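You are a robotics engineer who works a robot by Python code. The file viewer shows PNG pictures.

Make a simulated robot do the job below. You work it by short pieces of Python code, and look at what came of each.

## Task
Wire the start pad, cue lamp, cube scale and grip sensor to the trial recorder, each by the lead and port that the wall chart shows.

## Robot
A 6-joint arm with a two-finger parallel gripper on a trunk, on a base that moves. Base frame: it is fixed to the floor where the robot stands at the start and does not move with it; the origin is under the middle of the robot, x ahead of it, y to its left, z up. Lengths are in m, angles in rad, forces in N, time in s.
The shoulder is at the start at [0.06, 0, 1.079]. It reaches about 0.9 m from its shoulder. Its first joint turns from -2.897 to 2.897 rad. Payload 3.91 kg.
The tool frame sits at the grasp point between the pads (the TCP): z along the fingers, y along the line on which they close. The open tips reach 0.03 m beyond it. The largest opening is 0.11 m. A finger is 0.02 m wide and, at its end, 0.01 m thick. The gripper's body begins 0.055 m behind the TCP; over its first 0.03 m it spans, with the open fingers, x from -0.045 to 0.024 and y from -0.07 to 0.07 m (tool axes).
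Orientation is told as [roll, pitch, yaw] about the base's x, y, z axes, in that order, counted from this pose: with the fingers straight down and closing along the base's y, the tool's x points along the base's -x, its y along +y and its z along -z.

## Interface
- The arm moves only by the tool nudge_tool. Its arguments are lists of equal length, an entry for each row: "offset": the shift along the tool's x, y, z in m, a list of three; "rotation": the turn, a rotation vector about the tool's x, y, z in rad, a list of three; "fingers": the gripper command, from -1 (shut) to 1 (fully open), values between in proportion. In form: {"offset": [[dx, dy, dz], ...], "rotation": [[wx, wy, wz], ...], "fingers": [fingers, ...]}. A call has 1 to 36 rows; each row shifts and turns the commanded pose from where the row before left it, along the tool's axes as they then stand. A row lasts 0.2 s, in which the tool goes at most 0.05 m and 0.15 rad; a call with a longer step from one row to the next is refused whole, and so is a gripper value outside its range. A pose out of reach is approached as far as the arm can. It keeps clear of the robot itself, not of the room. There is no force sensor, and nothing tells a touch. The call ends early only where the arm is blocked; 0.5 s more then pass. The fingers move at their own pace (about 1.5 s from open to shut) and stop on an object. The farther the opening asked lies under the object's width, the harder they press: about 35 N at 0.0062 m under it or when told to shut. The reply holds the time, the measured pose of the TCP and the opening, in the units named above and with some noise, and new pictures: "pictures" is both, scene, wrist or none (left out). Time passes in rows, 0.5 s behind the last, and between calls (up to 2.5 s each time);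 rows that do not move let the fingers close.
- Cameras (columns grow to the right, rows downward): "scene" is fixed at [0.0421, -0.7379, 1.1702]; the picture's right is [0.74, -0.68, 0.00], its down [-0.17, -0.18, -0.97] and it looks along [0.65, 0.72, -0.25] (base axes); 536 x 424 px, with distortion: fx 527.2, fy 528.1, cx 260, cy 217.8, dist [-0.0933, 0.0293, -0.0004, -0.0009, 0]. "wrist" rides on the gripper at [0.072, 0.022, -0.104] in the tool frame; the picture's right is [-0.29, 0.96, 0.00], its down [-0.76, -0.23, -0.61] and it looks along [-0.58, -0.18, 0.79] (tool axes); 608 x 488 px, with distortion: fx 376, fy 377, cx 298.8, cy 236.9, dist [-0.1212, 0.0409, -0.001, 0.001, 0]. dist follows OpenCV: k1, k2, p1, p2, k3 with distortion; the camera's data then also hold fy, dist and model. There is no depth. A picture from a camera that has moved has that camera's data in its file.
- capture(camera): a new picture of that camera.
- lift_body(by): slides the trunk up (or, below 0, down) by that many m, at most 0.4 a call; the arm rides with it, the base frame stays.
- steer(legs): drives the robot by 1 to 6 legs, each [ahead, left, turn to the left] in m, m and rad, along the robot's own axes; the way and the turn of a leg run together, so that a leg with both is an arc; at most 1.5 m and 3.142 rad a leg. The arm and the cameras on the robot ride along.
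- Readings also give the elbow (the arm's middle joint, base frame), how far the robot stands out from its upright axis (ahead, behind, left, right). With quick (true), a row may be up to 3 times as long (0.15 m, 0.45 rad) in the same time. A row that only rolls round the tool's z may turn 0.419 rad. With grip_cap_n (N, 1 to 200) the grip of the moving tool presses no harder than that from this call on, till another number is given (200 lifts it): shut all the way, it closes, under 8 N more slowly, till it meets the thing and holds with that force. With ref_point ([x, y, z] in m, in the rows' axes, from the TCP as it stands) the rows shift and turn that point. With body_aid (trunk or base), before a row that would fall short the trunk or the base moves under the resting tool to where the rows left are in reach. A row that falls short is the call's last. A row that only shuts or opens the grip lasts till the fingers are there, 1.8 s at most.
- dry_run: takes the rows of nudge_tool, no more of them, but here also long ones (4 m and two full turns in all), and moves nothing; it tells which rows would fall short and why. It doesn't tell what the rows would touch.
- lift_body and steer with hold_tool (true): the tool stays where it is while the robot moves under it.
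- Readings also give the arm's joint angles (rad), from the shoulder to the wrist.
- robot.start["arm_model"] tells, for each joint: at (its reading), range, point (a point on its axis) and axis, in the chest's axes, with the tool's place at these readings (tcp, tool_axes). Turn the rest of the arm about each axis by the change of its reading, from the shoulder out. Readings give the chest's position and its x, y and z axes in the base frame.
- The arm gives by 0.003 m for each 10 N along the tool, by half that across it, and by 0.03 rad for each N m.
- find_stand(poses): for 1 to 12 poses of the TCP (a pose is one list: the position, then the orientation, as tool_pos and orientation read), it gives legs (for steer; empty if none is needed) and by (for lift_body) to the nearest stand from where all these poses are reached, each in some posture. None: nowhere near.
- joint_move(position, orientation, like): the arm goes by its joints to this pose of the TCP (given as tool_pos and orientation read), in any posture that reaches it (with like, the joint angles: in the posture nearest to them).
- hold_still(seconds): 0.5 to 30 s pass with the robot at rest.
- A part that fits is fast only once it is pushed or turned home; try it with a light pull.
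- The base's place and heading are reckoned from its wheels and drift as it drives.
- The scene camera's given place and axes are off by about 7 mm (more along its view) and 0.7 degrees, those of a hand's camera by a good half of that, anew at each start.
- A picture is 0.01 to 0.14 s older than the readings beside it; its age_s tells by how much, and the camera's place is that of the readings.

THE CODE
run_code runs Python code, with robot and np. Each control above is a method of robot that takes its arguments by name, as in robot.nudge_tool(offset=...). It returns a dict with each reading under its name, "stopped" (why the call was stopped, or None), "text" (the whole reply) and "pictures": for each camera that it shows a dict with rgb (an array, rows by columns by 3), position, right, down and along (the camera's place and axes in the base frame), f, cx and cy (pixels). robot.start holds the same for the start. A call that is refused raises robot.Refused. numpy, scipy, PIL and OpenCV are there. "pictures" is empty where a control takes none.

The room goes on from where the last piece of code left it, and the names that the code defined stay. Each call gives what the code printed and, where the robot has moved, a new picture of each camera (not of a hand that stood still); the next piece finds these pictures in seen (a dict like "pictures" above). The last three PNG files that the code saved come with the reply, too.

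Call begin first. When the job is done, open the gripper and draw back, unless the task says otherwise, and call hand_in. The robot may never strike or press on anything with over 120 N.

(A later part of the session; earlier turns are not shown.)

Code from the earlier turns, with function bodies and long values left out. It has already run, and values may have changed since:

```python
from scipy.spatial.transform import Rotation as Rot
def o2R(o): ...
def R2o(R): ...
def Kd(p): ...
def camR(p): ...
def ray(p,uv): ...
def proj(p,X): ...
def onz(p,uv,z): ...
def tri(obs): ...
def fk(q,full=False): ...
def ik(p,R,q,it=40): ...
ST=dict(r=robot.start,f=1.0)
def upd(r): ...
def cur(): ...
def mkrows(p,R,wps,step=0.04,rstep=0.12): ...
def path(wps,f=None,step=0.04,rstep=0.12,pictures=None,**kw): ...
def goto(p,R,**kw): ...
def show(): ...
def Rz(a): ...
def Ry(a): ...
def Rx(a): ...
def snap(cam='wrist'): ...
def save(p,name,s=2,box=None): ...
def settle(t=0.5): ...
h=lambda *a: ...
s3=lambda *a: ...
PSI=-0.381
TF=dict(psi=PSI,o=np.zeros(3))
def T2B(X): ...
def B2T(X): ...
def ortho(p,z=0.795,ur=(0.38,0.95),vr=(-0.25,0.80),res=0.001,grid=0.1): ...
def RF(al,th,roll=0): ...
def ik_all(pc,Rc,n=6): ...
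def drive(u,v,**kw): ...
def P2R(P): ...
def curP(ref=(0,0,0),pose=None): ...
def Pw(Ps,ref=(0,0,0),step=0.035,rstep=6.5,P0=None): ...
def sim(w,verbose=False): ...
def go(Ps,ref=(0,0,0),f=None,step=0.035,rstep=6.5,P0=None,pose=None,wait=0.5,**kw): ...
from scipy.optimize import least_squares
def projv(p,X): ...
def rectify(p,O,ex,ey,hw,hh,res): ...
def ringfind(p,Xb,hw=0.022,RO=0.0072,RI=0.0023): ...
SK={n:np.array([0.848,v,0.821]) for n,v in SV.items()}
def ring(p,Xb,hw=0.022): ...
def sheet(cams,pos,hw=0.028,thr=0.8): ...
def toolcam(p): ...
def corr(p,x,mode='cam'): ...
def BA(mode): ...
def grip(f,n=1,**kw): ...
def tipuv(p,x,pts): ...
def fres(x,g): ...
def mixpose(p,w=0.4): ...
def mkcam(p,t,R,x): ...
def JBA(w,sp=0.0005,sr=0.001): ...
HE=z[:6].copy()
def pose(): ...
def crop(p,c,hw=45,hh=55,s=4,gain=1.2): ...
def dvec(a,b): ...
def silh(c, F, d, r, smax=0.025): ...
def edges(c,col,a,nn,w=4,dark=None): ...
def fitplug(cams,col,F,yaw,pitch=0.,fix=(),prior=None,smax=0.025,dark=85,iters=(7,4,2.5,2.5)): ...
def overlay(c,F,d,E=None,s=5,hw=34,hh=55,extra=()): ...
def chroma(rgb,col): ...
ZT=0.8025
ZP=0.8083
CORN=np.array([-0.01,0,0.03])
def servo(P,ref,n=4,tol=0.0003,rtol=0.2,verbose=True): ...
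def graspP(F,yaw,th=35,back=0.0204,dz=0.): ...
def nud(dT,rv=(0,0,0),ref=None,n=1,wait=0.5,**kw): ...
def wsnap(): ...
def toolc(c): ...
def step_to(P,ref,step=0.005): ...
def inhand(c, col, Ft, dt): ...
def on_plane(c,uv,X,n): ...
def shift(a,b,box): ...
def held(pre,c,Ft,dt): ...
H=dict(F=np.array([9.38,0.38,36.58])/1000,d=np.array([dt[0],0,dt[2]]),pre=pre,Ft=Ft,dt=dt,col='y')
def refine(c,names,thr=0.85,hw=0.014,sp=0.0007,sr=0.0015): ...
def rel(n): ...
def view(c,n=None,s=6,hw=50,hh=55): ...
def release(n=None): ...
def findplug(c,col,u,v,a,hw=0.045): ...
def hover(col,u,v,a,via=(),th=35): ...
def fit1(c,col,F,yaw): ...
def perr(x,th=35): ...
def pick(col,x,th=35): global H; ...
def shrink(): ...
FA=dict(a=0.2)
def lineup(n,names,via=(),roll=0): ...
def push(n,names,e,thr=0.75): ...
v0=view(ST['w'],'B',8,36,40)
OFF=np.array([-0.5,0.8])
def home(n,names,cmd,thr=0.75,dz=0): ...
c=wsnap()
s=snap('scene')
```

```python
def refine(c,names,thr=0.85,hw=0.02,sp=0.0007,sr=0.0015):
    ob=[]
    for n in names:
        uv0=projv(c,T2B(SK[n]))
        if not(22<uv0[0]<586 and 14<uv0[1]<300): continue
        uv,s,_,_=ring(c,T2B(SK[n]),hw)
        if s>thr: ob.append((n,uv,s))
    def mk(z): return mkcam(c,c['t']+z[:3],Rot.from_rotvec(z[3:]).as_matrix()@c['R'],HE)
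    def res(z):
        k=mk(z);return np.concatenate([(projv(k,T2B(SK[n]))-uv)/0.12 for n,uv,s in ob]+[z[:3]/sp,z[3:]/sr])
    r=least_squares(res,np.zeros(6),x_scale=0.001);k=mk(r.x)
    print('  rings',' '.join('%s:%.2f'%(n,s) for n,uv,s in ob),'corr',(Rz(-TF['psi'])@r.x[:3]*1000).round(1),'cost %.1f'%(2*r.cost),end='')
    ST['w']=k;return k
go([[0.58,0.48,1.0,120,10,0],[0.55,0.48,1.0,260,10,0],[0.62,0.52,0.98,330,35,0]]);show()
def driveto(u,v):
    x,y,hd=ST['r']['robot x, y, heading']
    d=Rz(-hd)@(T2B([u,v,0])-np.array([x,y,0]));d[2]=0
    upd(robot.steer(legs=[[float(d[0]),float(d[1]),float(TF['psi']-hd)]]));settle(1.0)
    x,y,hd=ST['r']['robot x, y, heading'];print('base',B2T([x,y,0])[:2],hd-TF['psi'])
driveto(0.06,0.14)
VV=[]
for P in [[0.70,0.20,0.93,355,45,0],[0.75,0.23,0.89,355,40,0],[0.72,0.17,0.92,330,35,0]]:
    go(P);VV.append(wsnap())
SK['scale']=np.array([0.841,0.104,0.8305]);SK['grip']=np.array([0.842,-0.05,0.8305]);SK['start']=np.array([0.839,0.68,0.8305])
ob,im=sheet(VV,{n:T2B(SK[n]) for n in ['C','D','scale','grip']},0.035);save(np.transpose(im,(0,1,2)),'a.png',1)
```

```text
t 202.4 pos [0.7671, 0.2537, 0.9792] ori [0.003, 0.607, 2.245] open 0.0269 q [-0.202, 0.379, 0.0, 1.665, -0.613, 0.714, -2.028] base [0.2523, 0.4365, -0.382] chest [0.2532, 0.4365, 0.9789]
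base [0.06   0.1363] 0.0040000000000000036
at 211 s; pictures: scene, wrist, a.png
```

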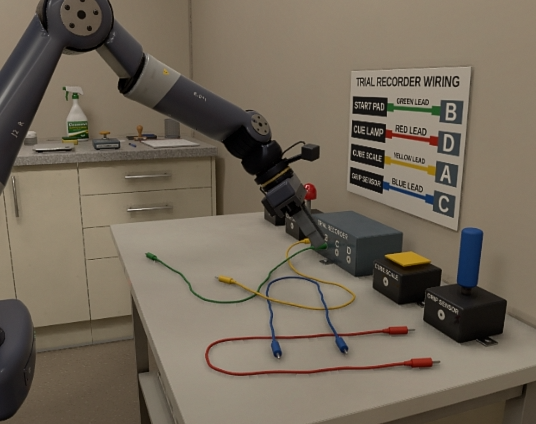

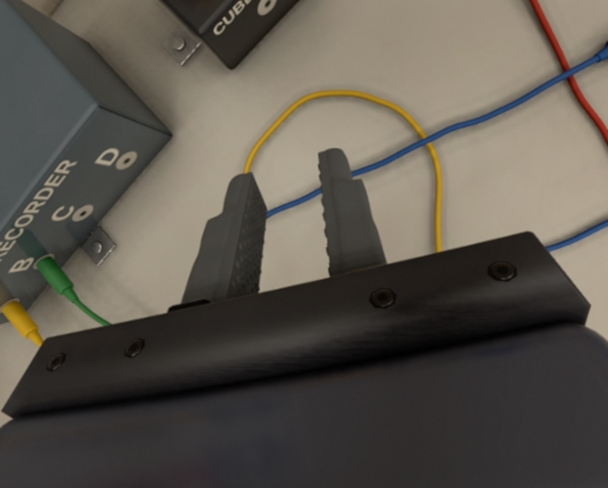

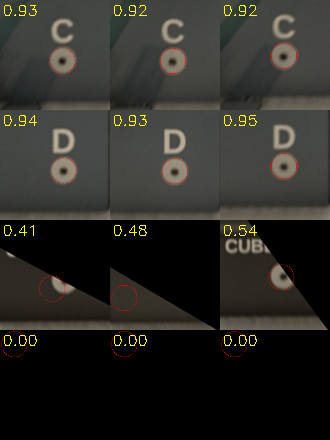

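```python
def reloc(cams,known,new=(),hw=0.035,thr=0.86):
    names=list(known)+list(new)
    ob,im=sheet(cams,{n:T2B(SK[n]) for n in names},hw,thr);N=len(cams);c0=T2B(SK[known[0]])
    def tf(z):
        psi=TF['psi']+z[3];return psi,c0+z[:3]-Rz(psi)@SK[known[0]]
    def res(z):
        psi,o=tf(z);X={n:SK[n] for n in known};X.update({n:SK[n]+z[4+3*i:7+3*i] for i,n in enumerate(new)})
        d=z[4+3*len(new):].reshape(N,6)
        cs=[mkcam(p,p['t']+dd[:3],Rot.from_rotvec(dd[3:]).as_matrix()@p['R'],HE) for p,dd in zip(cams,d)]
        return np.r_[np.concatenate([projv(cs[k],Rz(psi)@X[n]+o)-uv for k,n,uv,s in ob])/0.12,z[:4]/[0.02,0.02,0.0007,0.02],(z[4:4+3*len(new)].reshape(-1,3)/[0.02,0.02,0.001]).ravel(),(d/np.r_[[0.0005]*3,[0.001]*3]).ravel()]
    r=least_squares(res,np.zeros(4+3*len(new)+6*N),x_scale=0.001);z=r.x
    print('reloc: obs',[(k,n) for k,n,_,_ in ob],'cost %.1f'%(2*r.cost),'shift',z[:4]*1000)
    TF['psi'],TF['o']=tf(z)
    for i,n in enumerate(new): SK[n]=SK[n]+z[4+3*i:7+3*i];print('  ',n,SK[n])
    return im
for P in [[0.68,0.16,0.93,345,50,0],[0.68,0.05,0.93,340,50,0],[0.73,0.04,0.90,335,40,0]]:
    try: go(P);VV.append(wsnap())
    except RuntimeError as e: print(e)
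save(reloc(VV,['C','D'],['scale','grip']),'a.png',1)
x,y,hd=ST['r']['robot x, y, heading'];print('base',B2T([x,y,0])[:2],hd-TF['psi'])
```

```text
path not feasible [ 0.08  0.75  0.    1.39 -0.62  0.39 -2.29] 0.5826004978415873
reloc: obs [(0, 'C'), (0, 'D'), (1, 'C'), (1, 'D'), (2, 'C'), (2, 'D'), (3, 'C'), (3, 'D'), (3, 'scale'), (4, 'D'), (4, 'scale')] cost 10.6 shift [-4.0281 -5.4205  0.0577 -1.366 ]
   scale [0.8413 0.105  0.8308]
   grip [ 0.842  -0.05    0.8305]
base [0.0619 0.1418] 0.005366003195188873
at 215 s; pictures: scene, wrist, a.png
```

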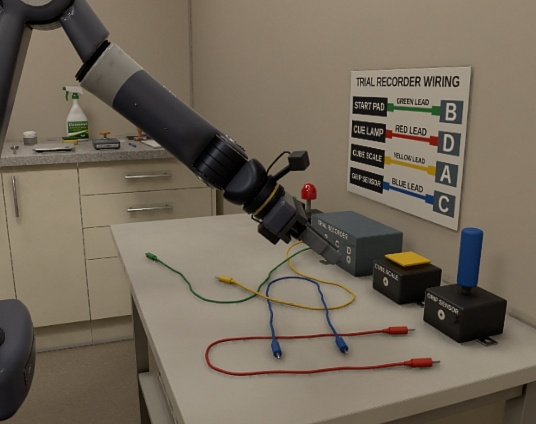

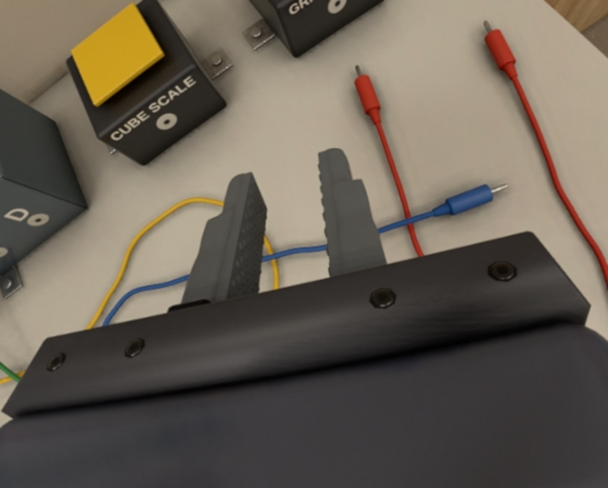

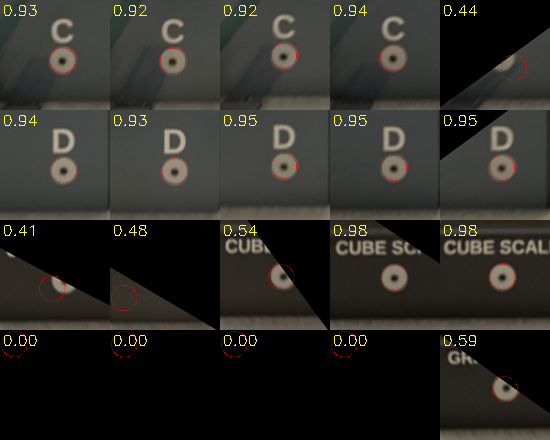

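```python
c=VV[-1];c=mkcam(c,c['t'],c['R'],HE)
G=B2T(onz(c,(491,192),ZP));print(G)
x=hover('b',G[0],G[1],257,via=[[0.67,0.04,0.91,320,35,0]])
```

```text
[ 0.6683 -0.0557  0.8082]
  blob len 31.2 mm [ 0.6689 -0.0551] -102.48771735854389
  fit [ 0.6691 -0.0543  0.8082] yaw -102.62 r 5.605 rms 0.13 n 38
  fit [ 0.6679 -0.0536  0.8082] yaw -102.59 r 5.707 rms 0.16 n 38
at 221 s; pictures: scene, wrist, a.png
```

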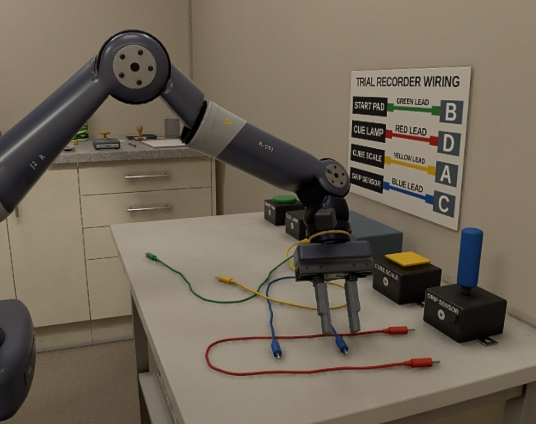

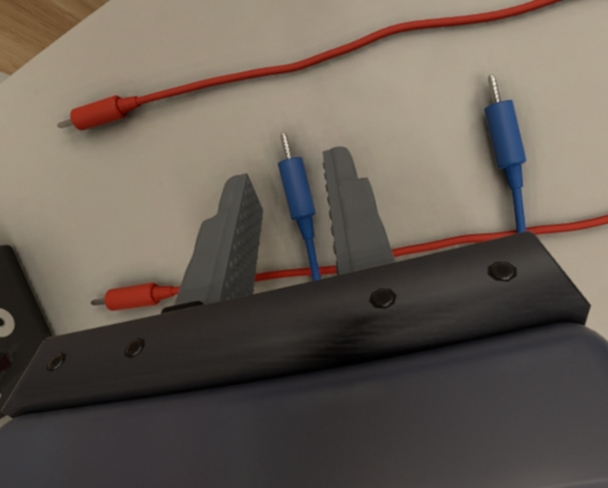

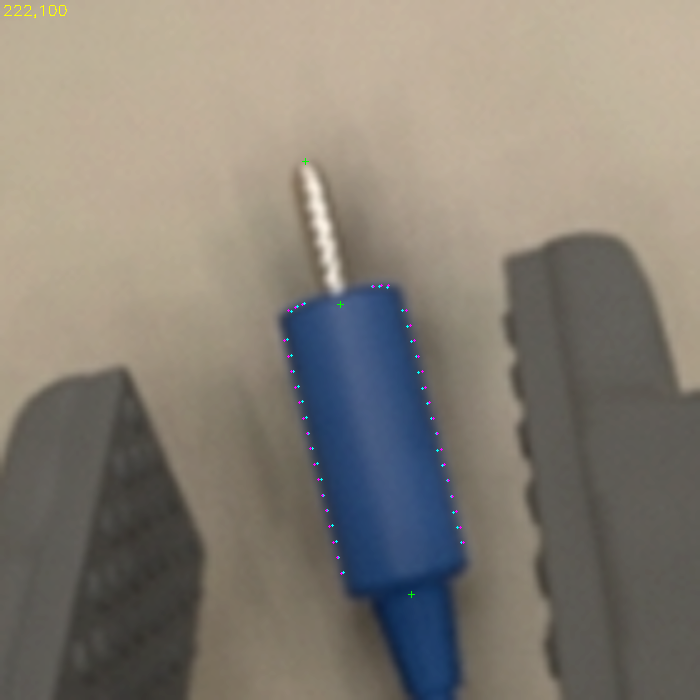

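```python
pick('b',x);shrink()
for P in [[[0.68,-0.04,0.90,262,35,0],[0.70,0.08,1.0,290,35,0],[0.73,0.25,1.04,330,35,0],[0.76,0.42,0.98,360,35,0],[0.77,0.47,0.90,360,35,0]]]:
    print(sim(Pw(P,H['tip'],0.015,5),True))
```

```text
fit [ 0.6689 -0.0531  0.8082] yaw -102.54 r 5.726 rms 0.15 n 38
  to go [ 2.26  0.22 -3.99  0.29 -0.28  0.02]
  fit [ 0.6674 -0.054   0.8082] yaw -102.66 r 5.737 rms 0.17 n 38
  to go [-0.4   0.55 -1.39 -0.33  0.17  0.08]
  fit [ 0.6686 -0.0539  0.8082] yaw -102.72 r 5.740 rms 0.17 n 38
  to go [-0.85  0.56 -0.35 -0.4   0.15  0.06]
  in tool [ 9.182   1.0942 37.5182] [0.8206 0.007  0.5715]
  opening 0.011
shift front [-1.39  1.8 ] 0.98 tip [-0.97  2.91] 0.96
  held [ 8.7091  0.3254 37.1888]
shift front [-0.02  0.06] 0.94 tip [-0.03  0.08] 0.98
  lifted [ 8.6886  0.3123 37.1746] 0.011
  h 4.793199806295169 -> 5.146599903147584
(True, array([-0.593 ,  0.9374,  0.    ,  0.9223, -0.4587,  0.8091, -2.3092]), np.float64(0.04781411457070606))
at 227 s; pictures: scene, wrist, a.png
```

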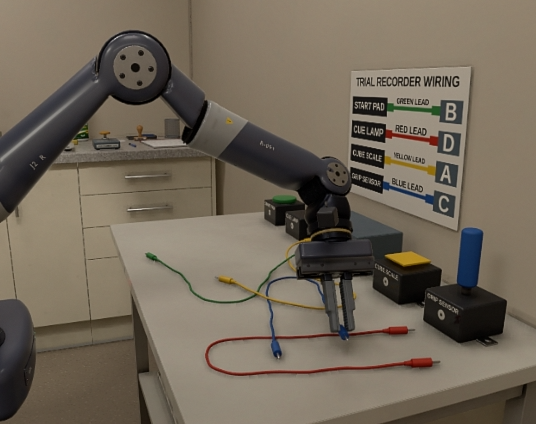

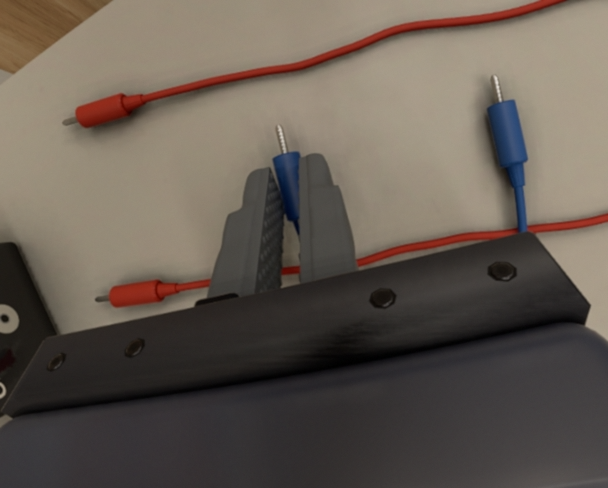

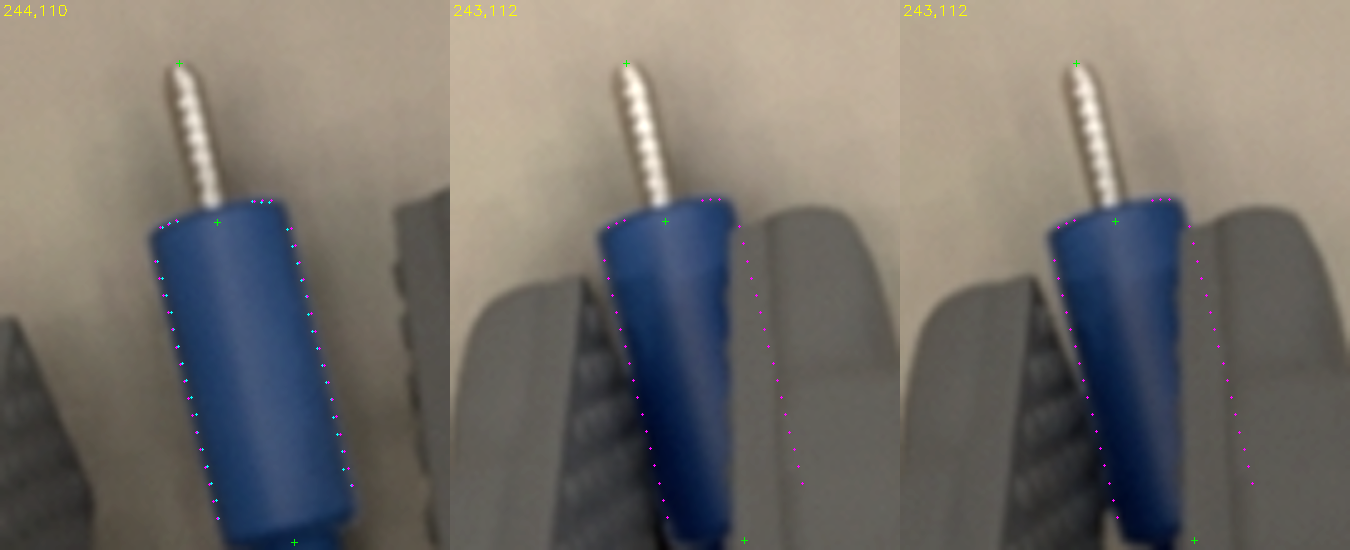

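```python
go([[0.68,-0.04,0.90,262,35,0],[0.70,0.08,1.0,290,35,0],[0.73,0.25,1.03,330,35,0]],H['tip'],step=0.02,rstep=5);s1=snap('scene')
go([[0.76,0.40,0.98,360,35,0],[0.78,0.44,0.90,360,35,0]],H['tip'],step=0.02,rstep=5);s2=snap('scene')
save(np.hstack([s1['rgb'][120:400,130:450],s2['rgb'][120:400,130:450]]),'a.png',2)
```

```text
at 237 s; pictures: scene, wrist, a.png
```

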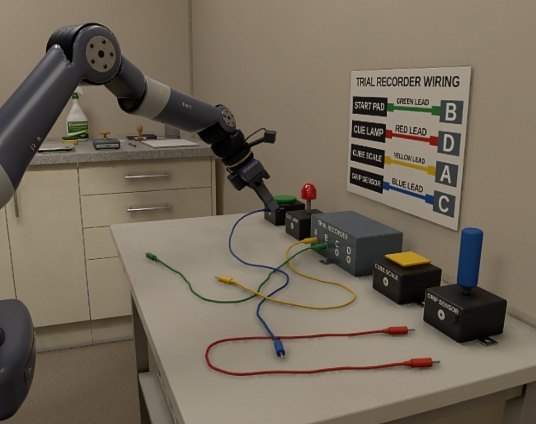

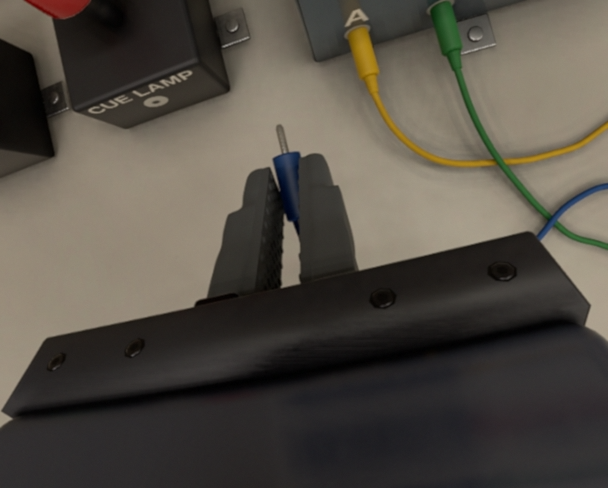

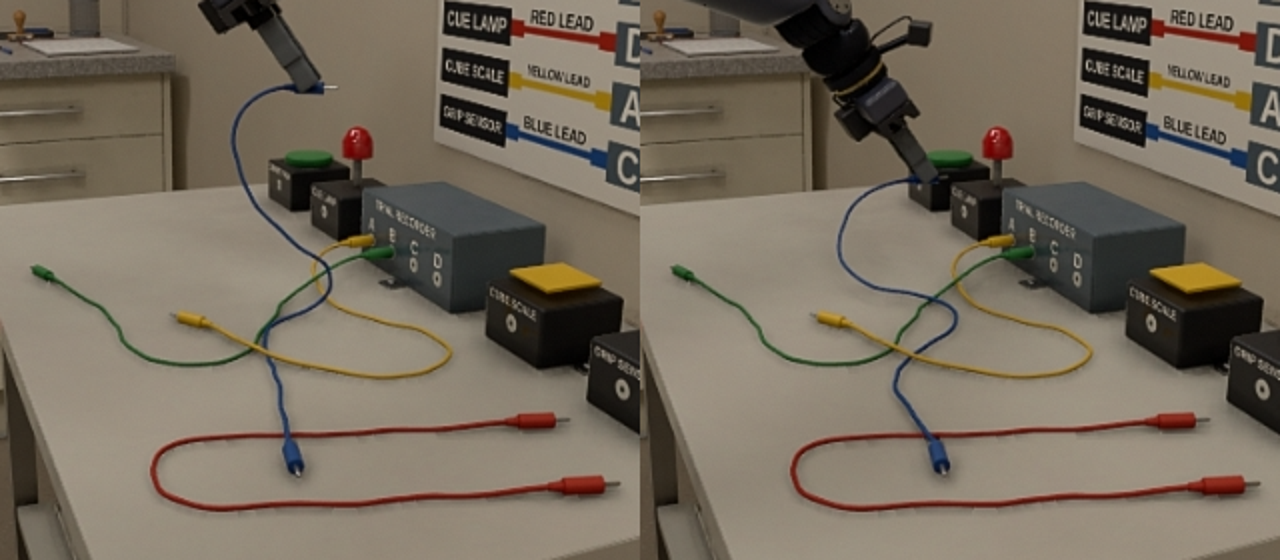

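```python
def lineup(n,names,via=(),roll=0):
    S=SK[n];a=FA['a']+360*np.round((via[-1][3] if len(via) else curP()[3])/360)
    go(list(via)+[[S[0]-0.025,S[1],S[2],a,H['th'],roll]],H['tip'],step=0.015,rstep=5)
    c=refine(wsnap(),names);rel(n);print('  slip',(held(H['pre'],c,H['F'],H['d'])-H['F'])*1000)
    c=step_to([S[0]-0.009,S[1]+OFF[0]/1000,S[2]+OFF[1]/1000,a,H['th'],roll],H['tip']);c=refine(c,names);e=rel(n)
    for u in (-5.5,-3):
        nud(np.array([u-e[0],*(-0.7*(e[1:3]-OFF))])/1000);c=refine(wsnap(),names);e=rel(n)
    save(view(c,n),'a.png',1);return e
OFF=np.array([-0.4,0.6])
e=lineup('C',['C','D','scale'],via=[[0.78,0.36,0.875,360,35,0],[0.80,0.29,0.865,360,35,0]])
```

```text
rings C:0.95 D:0.95 corr [-0.3  0.2  0. ] cost 0.3  tip rel. to C [-23.51  -1.52  -1.03 360.61  34.86   0.32]
shift front [-0.25  0.47] 0.79 tip [-6.79 -1.13] 0.41
  slip [-0.1348 -0.1526 -0.0939]
  rings C:0.93 D:0.93 corr [0.3 0.9 0.5] cost 3.5  tip rel. to C [ -8.76  -0.83   0.57 360.2   34.69  -0.12]
  rings C:0.92 D:0.93 corr [-0.8  0.3  0.3] cost 3.8  tip rel. to C [ -6.52   0.55   1.52 360.19  34.62  -0.16]
  rings C:0.89 D:0.93 corr [-0.1  0.4  0.8] cost 3.2  tip rel. to C [ -2.44   0.1    0.83 360.24  34.65  -0.15]
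at 244 s; pictures: scene, wrist, a.png
```

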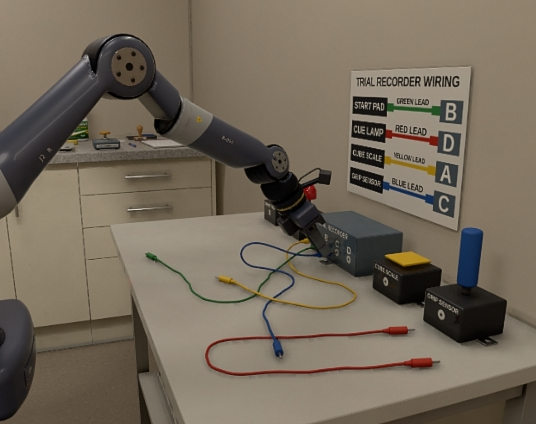

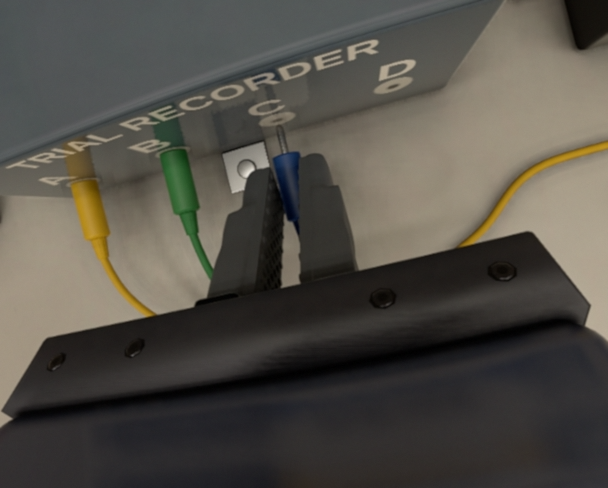

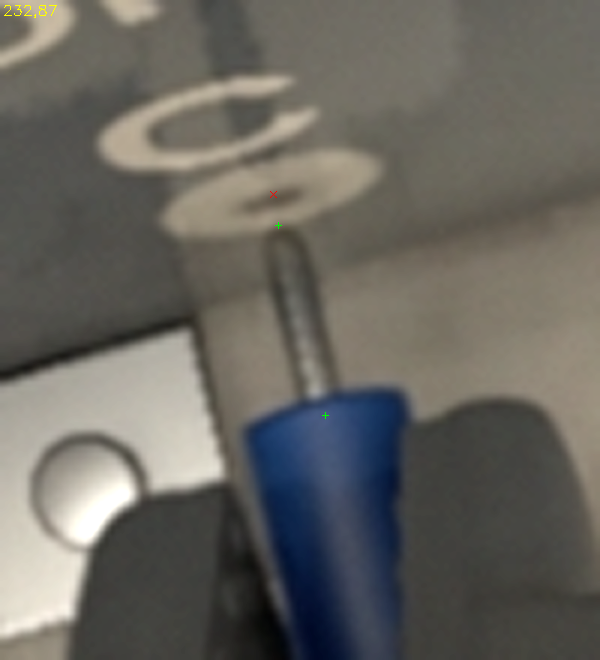

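```python
def enter(n,names,e,thr=0.75):
    nud(np.array([3.0-e[0],*(-0.5*(e[1:3]-OFF))])/1000,n=3);c=refine(wsnap(),names,thr);e=rel(n);v=[view(c,n,5,36,45)]
    nud([0.0025,0,0],n=2);c=refine(wsnap(),names,thr);e=rel(n);v.append(view(c,n,5,36,45))
    save(np.hstack(v),'b.png',1);return e
e=enter('C',['D'],e)
if e[0]>2.8: e=home('C',['D'],5.5)
```

```text
rings D:0.92 corr [-0.  -0.4  0.1] cost 0.3  tip rel. to C [  3.11   0.04   1.28 360.22  34.8   -0.13]
  rings D:0.92 corr [0.2 0.2 0. ] cost 0.2  tip rel. to C [  5.1    0.06   1.07 360.12  34.78  -0.17]
  rings D:0.90 corr [ 0.3  0.7 -0. ] cost 1.2cmd 10.0  tip rel. to C [  7.7    0.17   1.57 359.99  34.47  -0.19]
  rings D:0.89 corr [0.3 0.3 0. ] cost 0.4cmd 15.0  tip rel. to C [ 11.83   0.04   0.76 360.13  34.21  -0.24]
  rings D:0.87 corr [-0.   0.8 -0.1] cost 1.5cmd 18.5  tip rel. to C [ 13.46   0.16   1.37 360.09  33.94  -0.32]
  rings D:0.86 corr [-0.3  0.7 -0.2] cost 1.2cmd 21.0  tip rel. to C [ 13.62  -0.13   0.59 360.07  33.41  -0.25]
  rings D:0.88 corr [-0.6  1.2 -0.3] cost 3.8cmd 15.0  tip rel. to C [ 13.46  -0.05   1.33 360.16  34.22  -0.21]
  rings D:0.88 corr [ 0.3  0.9 -0.1] cost 1.9cmd 12.5  tip rel. to C [ 13.48  -0.12   0.85 360.21  34.6   -0.16]
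at 255 s; pictures: scene, wrist, b.png, a.png
```

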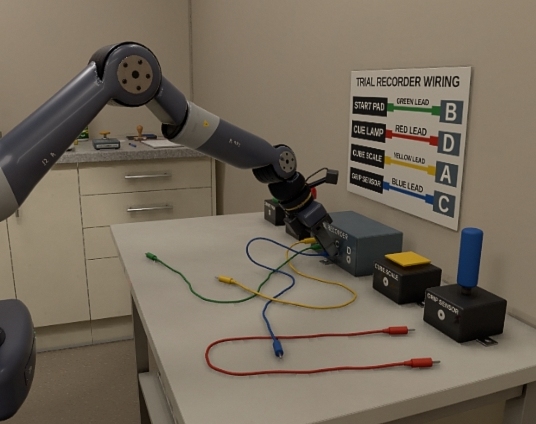

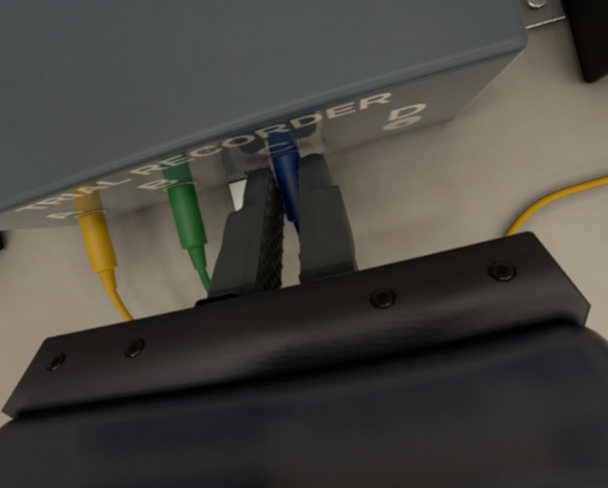

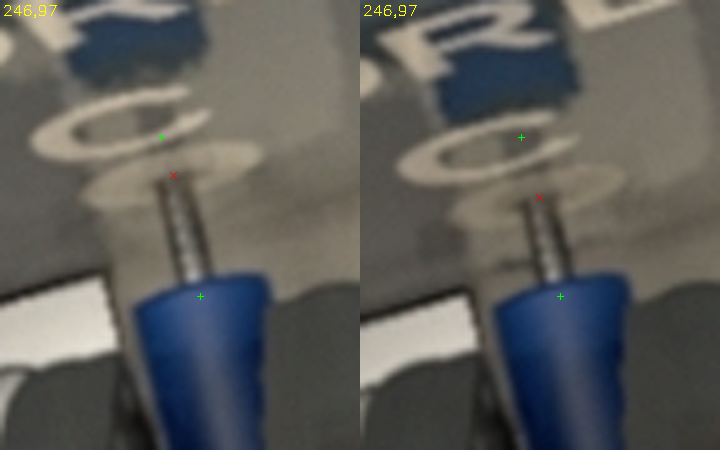

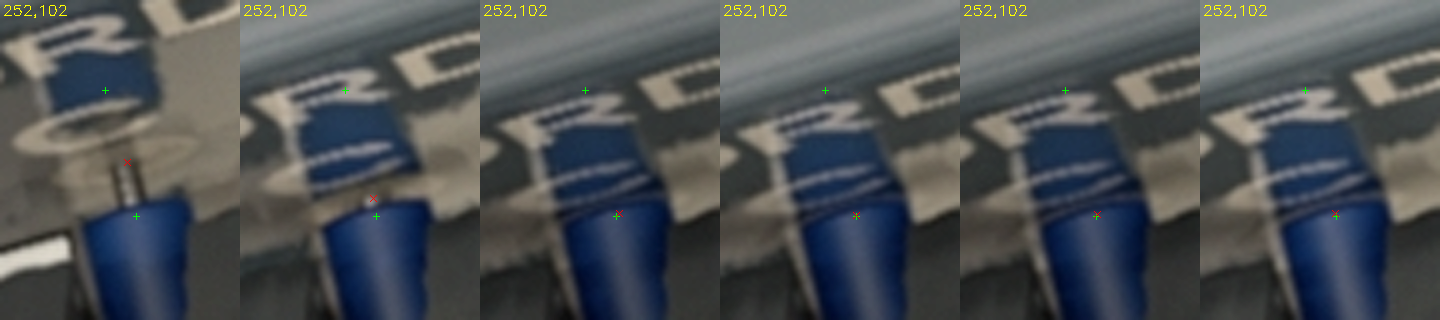

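```python
def scenemap(name='b.png'):
    s=snap('scene');old=dict(TF);TF.update(psi=PSI,o=np.array([-0.004,0.013,0.]));TF['o']=np.zeros(3)
    save(ortho(s,z=0.795,res=0.001),name,1);TF.update(old)
nud([0.0025,0,0],n=2);c=release();save(c,'a.png',2,(60,0,480,300))
go([[0.70,0.29,0.96,350,35,0],[0.56,0.3,1.05,300,15,0]]);scenemap()
```

```text
at 263 s; pictures: scene, wrist, a.png, b.png
```

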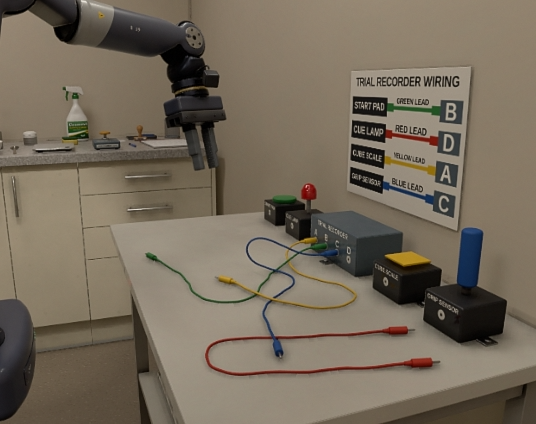

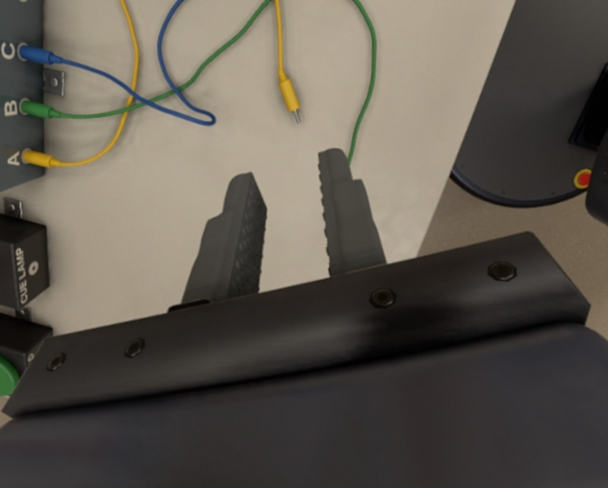

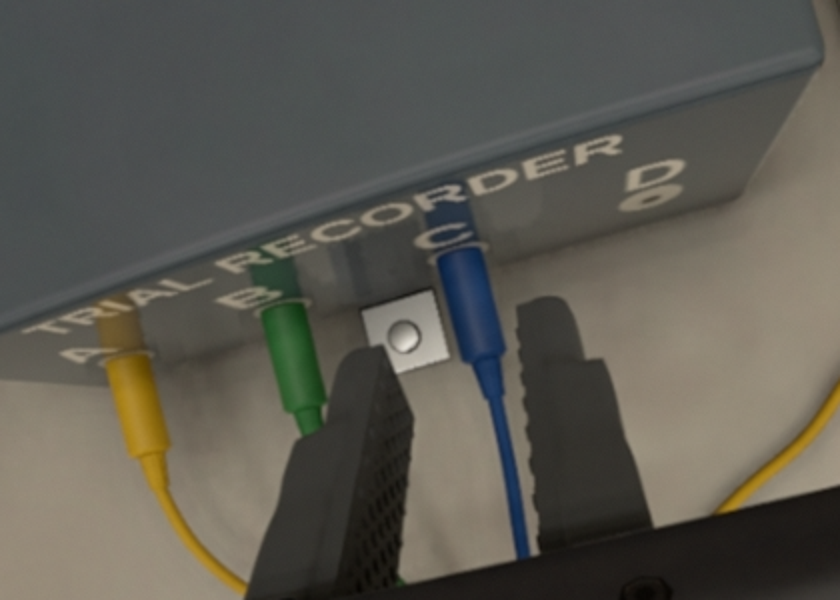

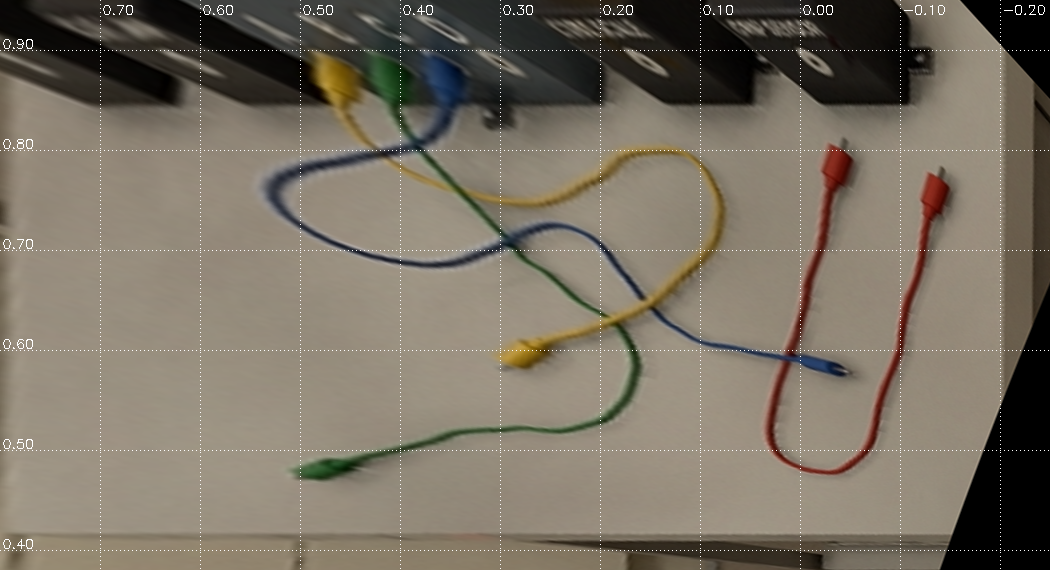

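```python
x=hover('b',0.572,-0.022,258,via=[[0.57,0.05,0.98,260,30,0]]);pick('b',x)
for P in [[0.47,0.075,0.83,215,35,0],[0.47,0.085,0.81,215,35,0]]: print(sim(Pw([P],H['tip'],0.015,5),True))
```

```text
blob len 31.1 mm [ 0.5769 -0.0328] -102.56797802965018
  fit [ 0.5769 -0.0318  0.8082] yaw -103.24 r 5.606 rms 0.14 n 38
  fit [ 0.5766 -0.0317  0.8082] yaw -103.44 r 5.653 rms 0.15 n 38
  fit [ 0.5766 -0.0326  0.8082] yaw -103.63 r 5.776 rms 0.18 n 38
  to go [ 0.86 -0.18 -4.29 -0.35 -0.08  0.05]
  fit [ 0.5768 -0.0321  0.8082] yaw -103.40 r 5.756 rms 0.18 n 38
  to go [-0.16 -0.08  0.54  0.41 -0.08  0.2 ]
  in tool [10.0557  0.007  37.1387] [ 0.8184 -0.0071  0.5747]
  opening 0.011
shift front [0.14 0.85] 0.98 tip [0.04 0.41] 0.99
  held [ 9.7567 -0.02   36.9288]
shift front [-0.01  0.16] 0.94 tip [-0.03  0.09] 0.95
  lifted [ 9.7043 -0.0422 36.8919] 0.011
(True, array([-0.054 ,  0.789 ,  0.    ,  1.4564, -0.3106,  1.438 , -0.4298]), np.float64(0.05500391754333539))
(True, array([-0.0748,  0.8291,  0.    ,  1.4595, -0.3016,  1.4018, -0.4013]), np.float64(0.0536013273960847))
at 274 s; pictures: scene, wrist, a.png
```

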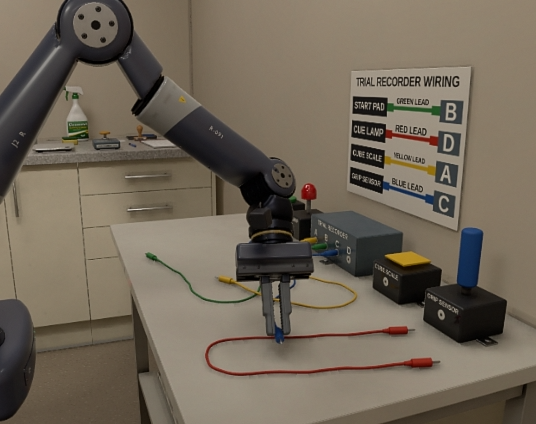

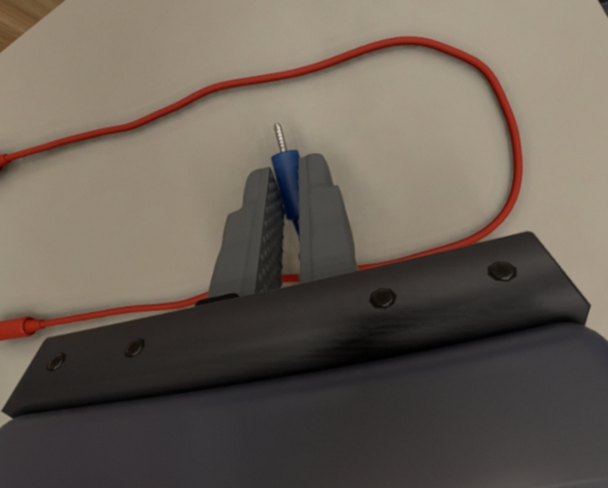

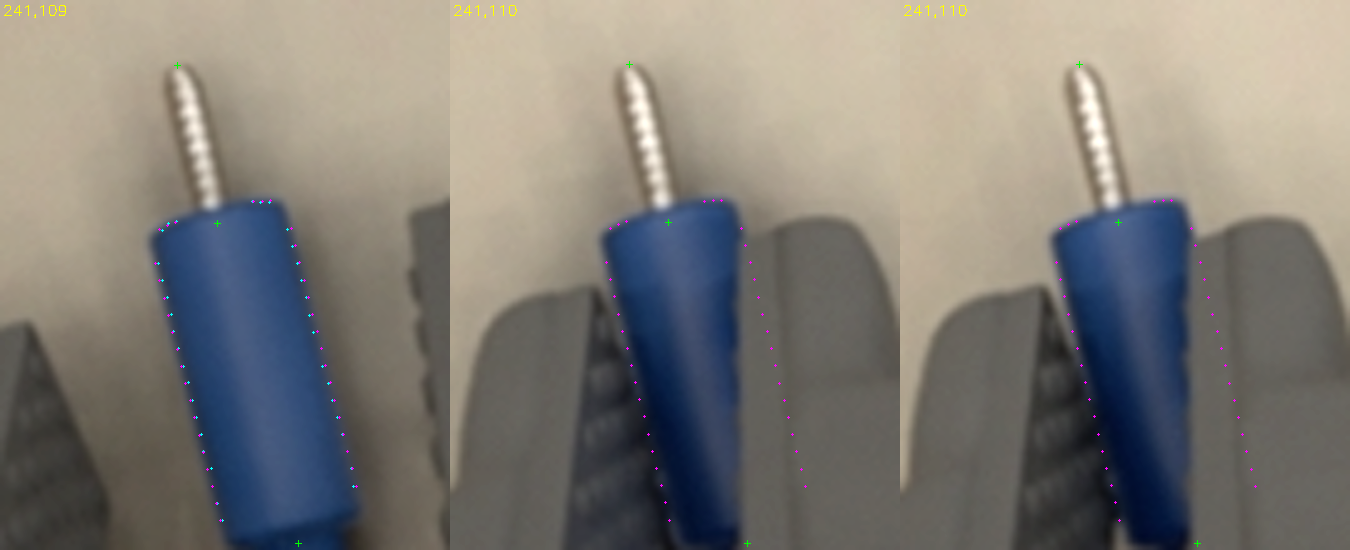

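```python
def place(u,v,a,via=()):
    go(list(via)+[[u,v,ZP+0.012,a,H['th'],0]],H['tip'],step=0.015,rstep=5);wsnap()
    P=curP(CORN,pose());P[2]=ZT+0.003;step_to(P,CORN)
    P=curP(CORN,pose());P[2]=ZT+0.0008;step_to(P,CORN)
    grip(-0.5);nud([0,0,0.05],n=5);return wsnap()
c=place(0.475,0.09,205,via=[[0.52,0.0,0.845,235,35,0]]);save(c,'b.png',1,(0,0,608,300))
x=hover('y',0.585,0.30,124,via=[[0.52,0.15,0.93,180,35,0]])
```

```text
blob len 31.9 mm [0.5825 0.2867] 124.84051762118
  fit [0.5827 0.2863 0.8082] yaw 124.65 r 5.908 rms 0.19 n 38
  fit [0.5816 0.2862 0.8082] yaw 124.64 r 5.917 rms 0.22 n 38
at 287 s; pictures: scene, wrist, b.png, a.png
```

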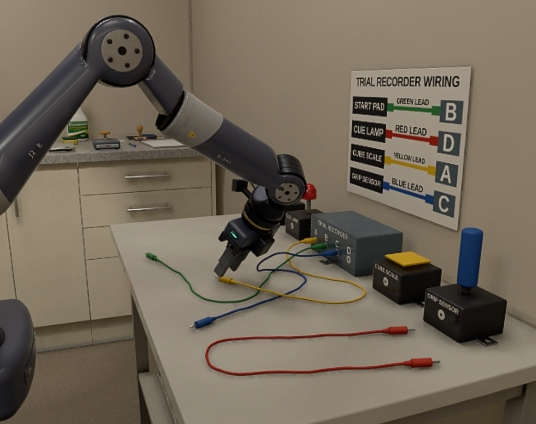

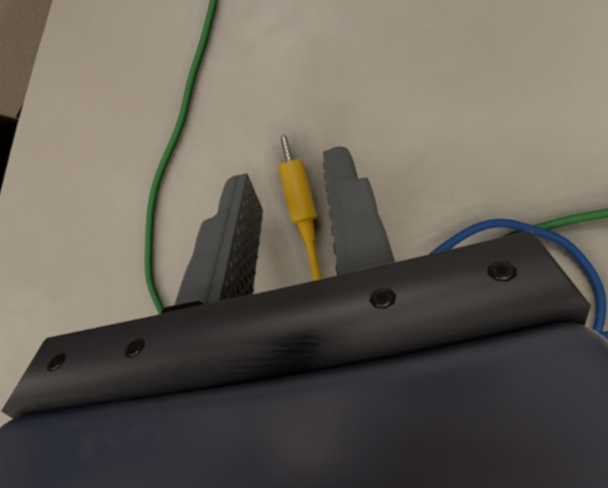

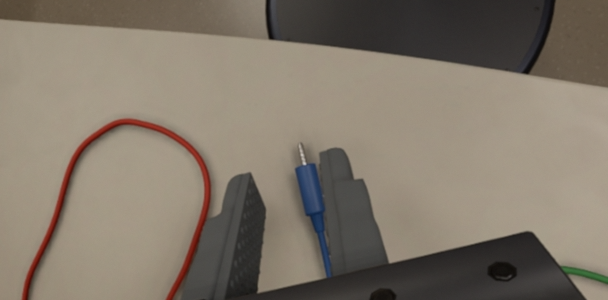

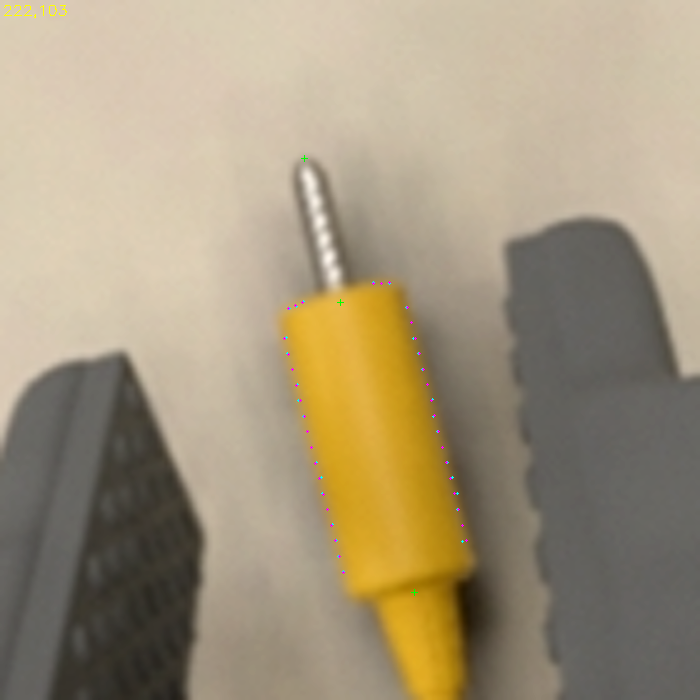

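```python
pick('y',x)
go([[0.52,0.25,0.87,155,35,0],[0.49,0.11,0.89,210,35,0],[0.53,-0.02,0.89,255,35,0]],H['tip'],step=0.02,rstep=5);s1=snap('scene')
go([[0.62,-0.03,0.88,285,35,0],[0.72,0.02,0.86,325,35,0]],H['tip'],step=0.02,rstep=5);s2=snap('scene')
save(np.hstack([s1['rgb'][180:420,130:450],s2['rgb'][180:420,130:450]]),'a.png',2)
```

```text
fit [0.5823 0.2865 0.8082] yaw 124.12 r 5.886 rms 0.26 n 38
  to go [ 0.68  1.   -3.13 -0.64 -0.18  0.2 ]
  fit [0.5825 0.2864 0.8082] yaw 124.78 r 5.911 rms 0.21 n 38
  to go [ 0.28  0.31  2.29  0.53  0.1  -0.23]
  in tool [11.0618  0.1889 35.6337] [ 0.8201 -0.0093  0.5721]
  opening 0.0108
shift front [0.9 1.7] 0.98 tip [0.98 1.46] 0.99
  held [10.4101  0.3863 35.1791]
shift front [-0.09  0.41] 0.9 tip [-0.05  0.09] 0.98
  lifted [10.282   0.3072 35.0898] 0.0108
at 303 s; pictures: scene, wrist, a.png
```

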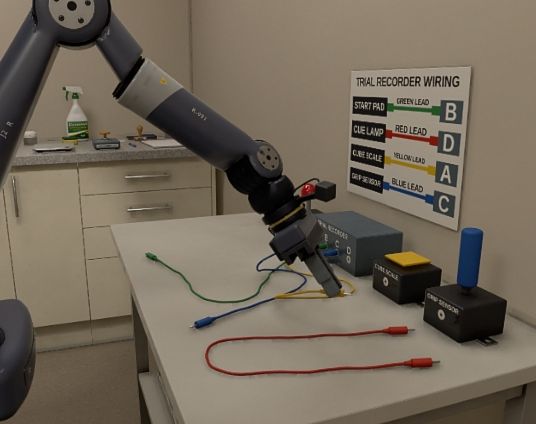

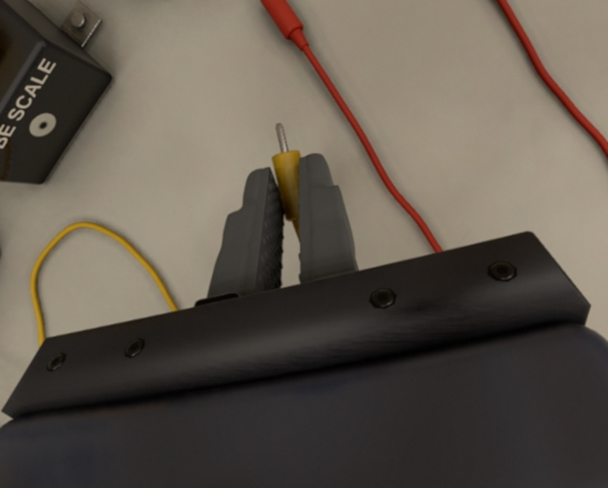

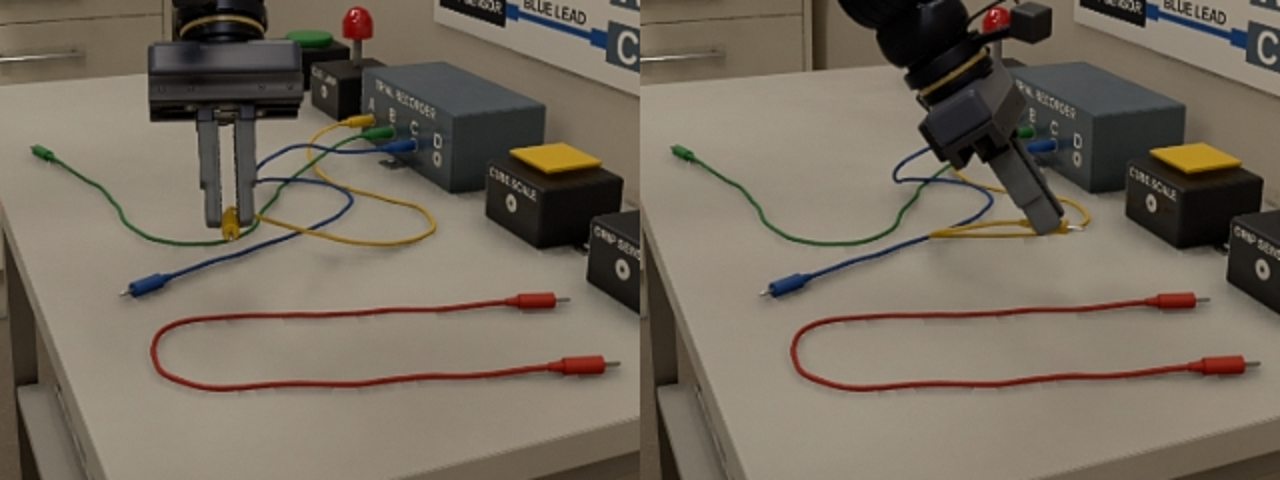

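```python
c=place(0.75,0.038,330);save(c,'a.png',1,(0,0,608,300))
go([[0.68,0.08,0.98,320,30,0],[0.55,0.14,1.03,240,10,0],[0.55,0.14,1.03,130,15,0]]);scenemap()
driveto(0.06,0.78);show()
```

```text
base [0.0556 0.7794] 0.010366003195188878
t 321.8 pos [0.7947, 0.5183, 1.0315] ori [-0.003, 0.265, -1.243] open 0.0277 q [0.093, 0.48, 0.0, 1.26, 0.183, 1.593, 0.766] base [0.3384, 0.6982, -0.372] chest [0.3369, 0.6989, 0.9786]
at 322 s; pictures: scene, wrist, a.png, b.png
```

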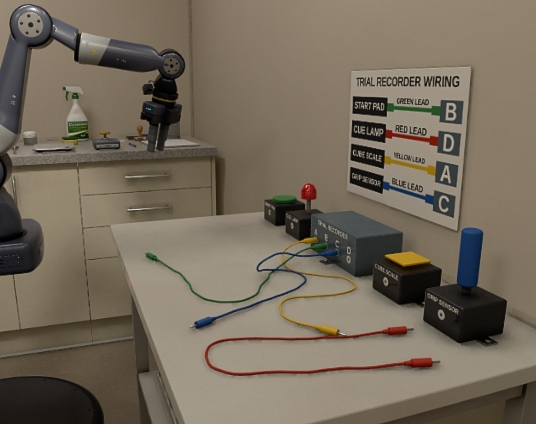

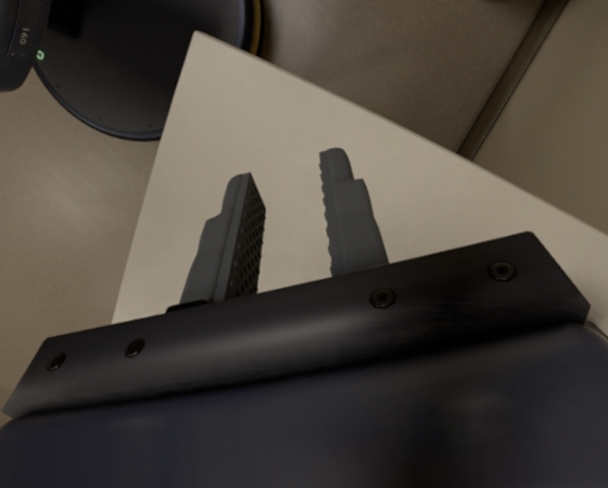

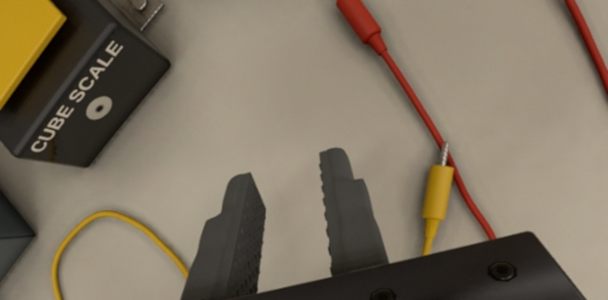

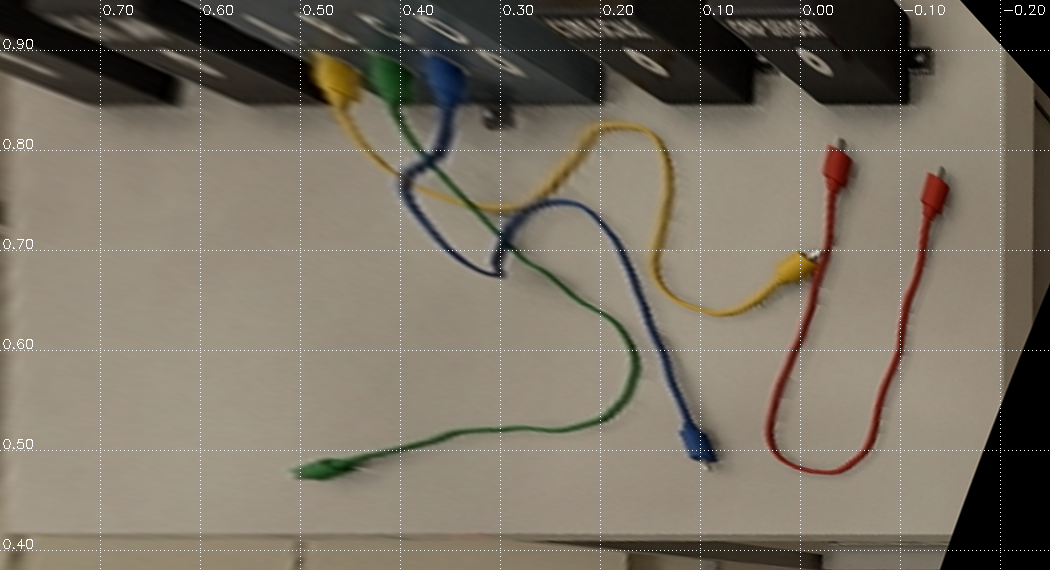

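```python
VV=[]
go([0.62,0.66,0.97,60,30,0])
for P in [[0.70,0.61,0.93,5,45,0],[0.75,0.62,0.89,5,40,0],[0.72,0.66,0.92,15,45,0],[0.77,0.60,0.88,10,38,0],[0.72,0.58,0.92,25,40,0]]:
    try: go(P);VV.append(wsnap())
    except RuntimeError as e: print(e)
save(reloc(VV,['lamp'],['start']),'a.png',1)
x,y,hd=ST['r']['robot x, y, heading'];print('base',B2T([x,y,0])[:2],hd-TF['psi'])
d=SK['start']-SK['lamp'];print(np.degrees(-np.arctan2(d[0],d[1])))
```

```text
reloc: obs [(0, 'lamp'), (0, 'start'), (1, 'lamp'), (1, 'start'), (2, 'lamp'), (2, 'start'), (3, 'lamp'), (3, 'start'), (4, 'lamp'), (4, 'start')] cost 14.4 shift [0.8375 9.5427 0.244  0.0696]
   start [0.8385 0.6814 0.8305]
base [0.0584 0.7703] 0.010296410689014268
0.25274403496827463
at 334 s; pictures: scene, wrist, a.png
```

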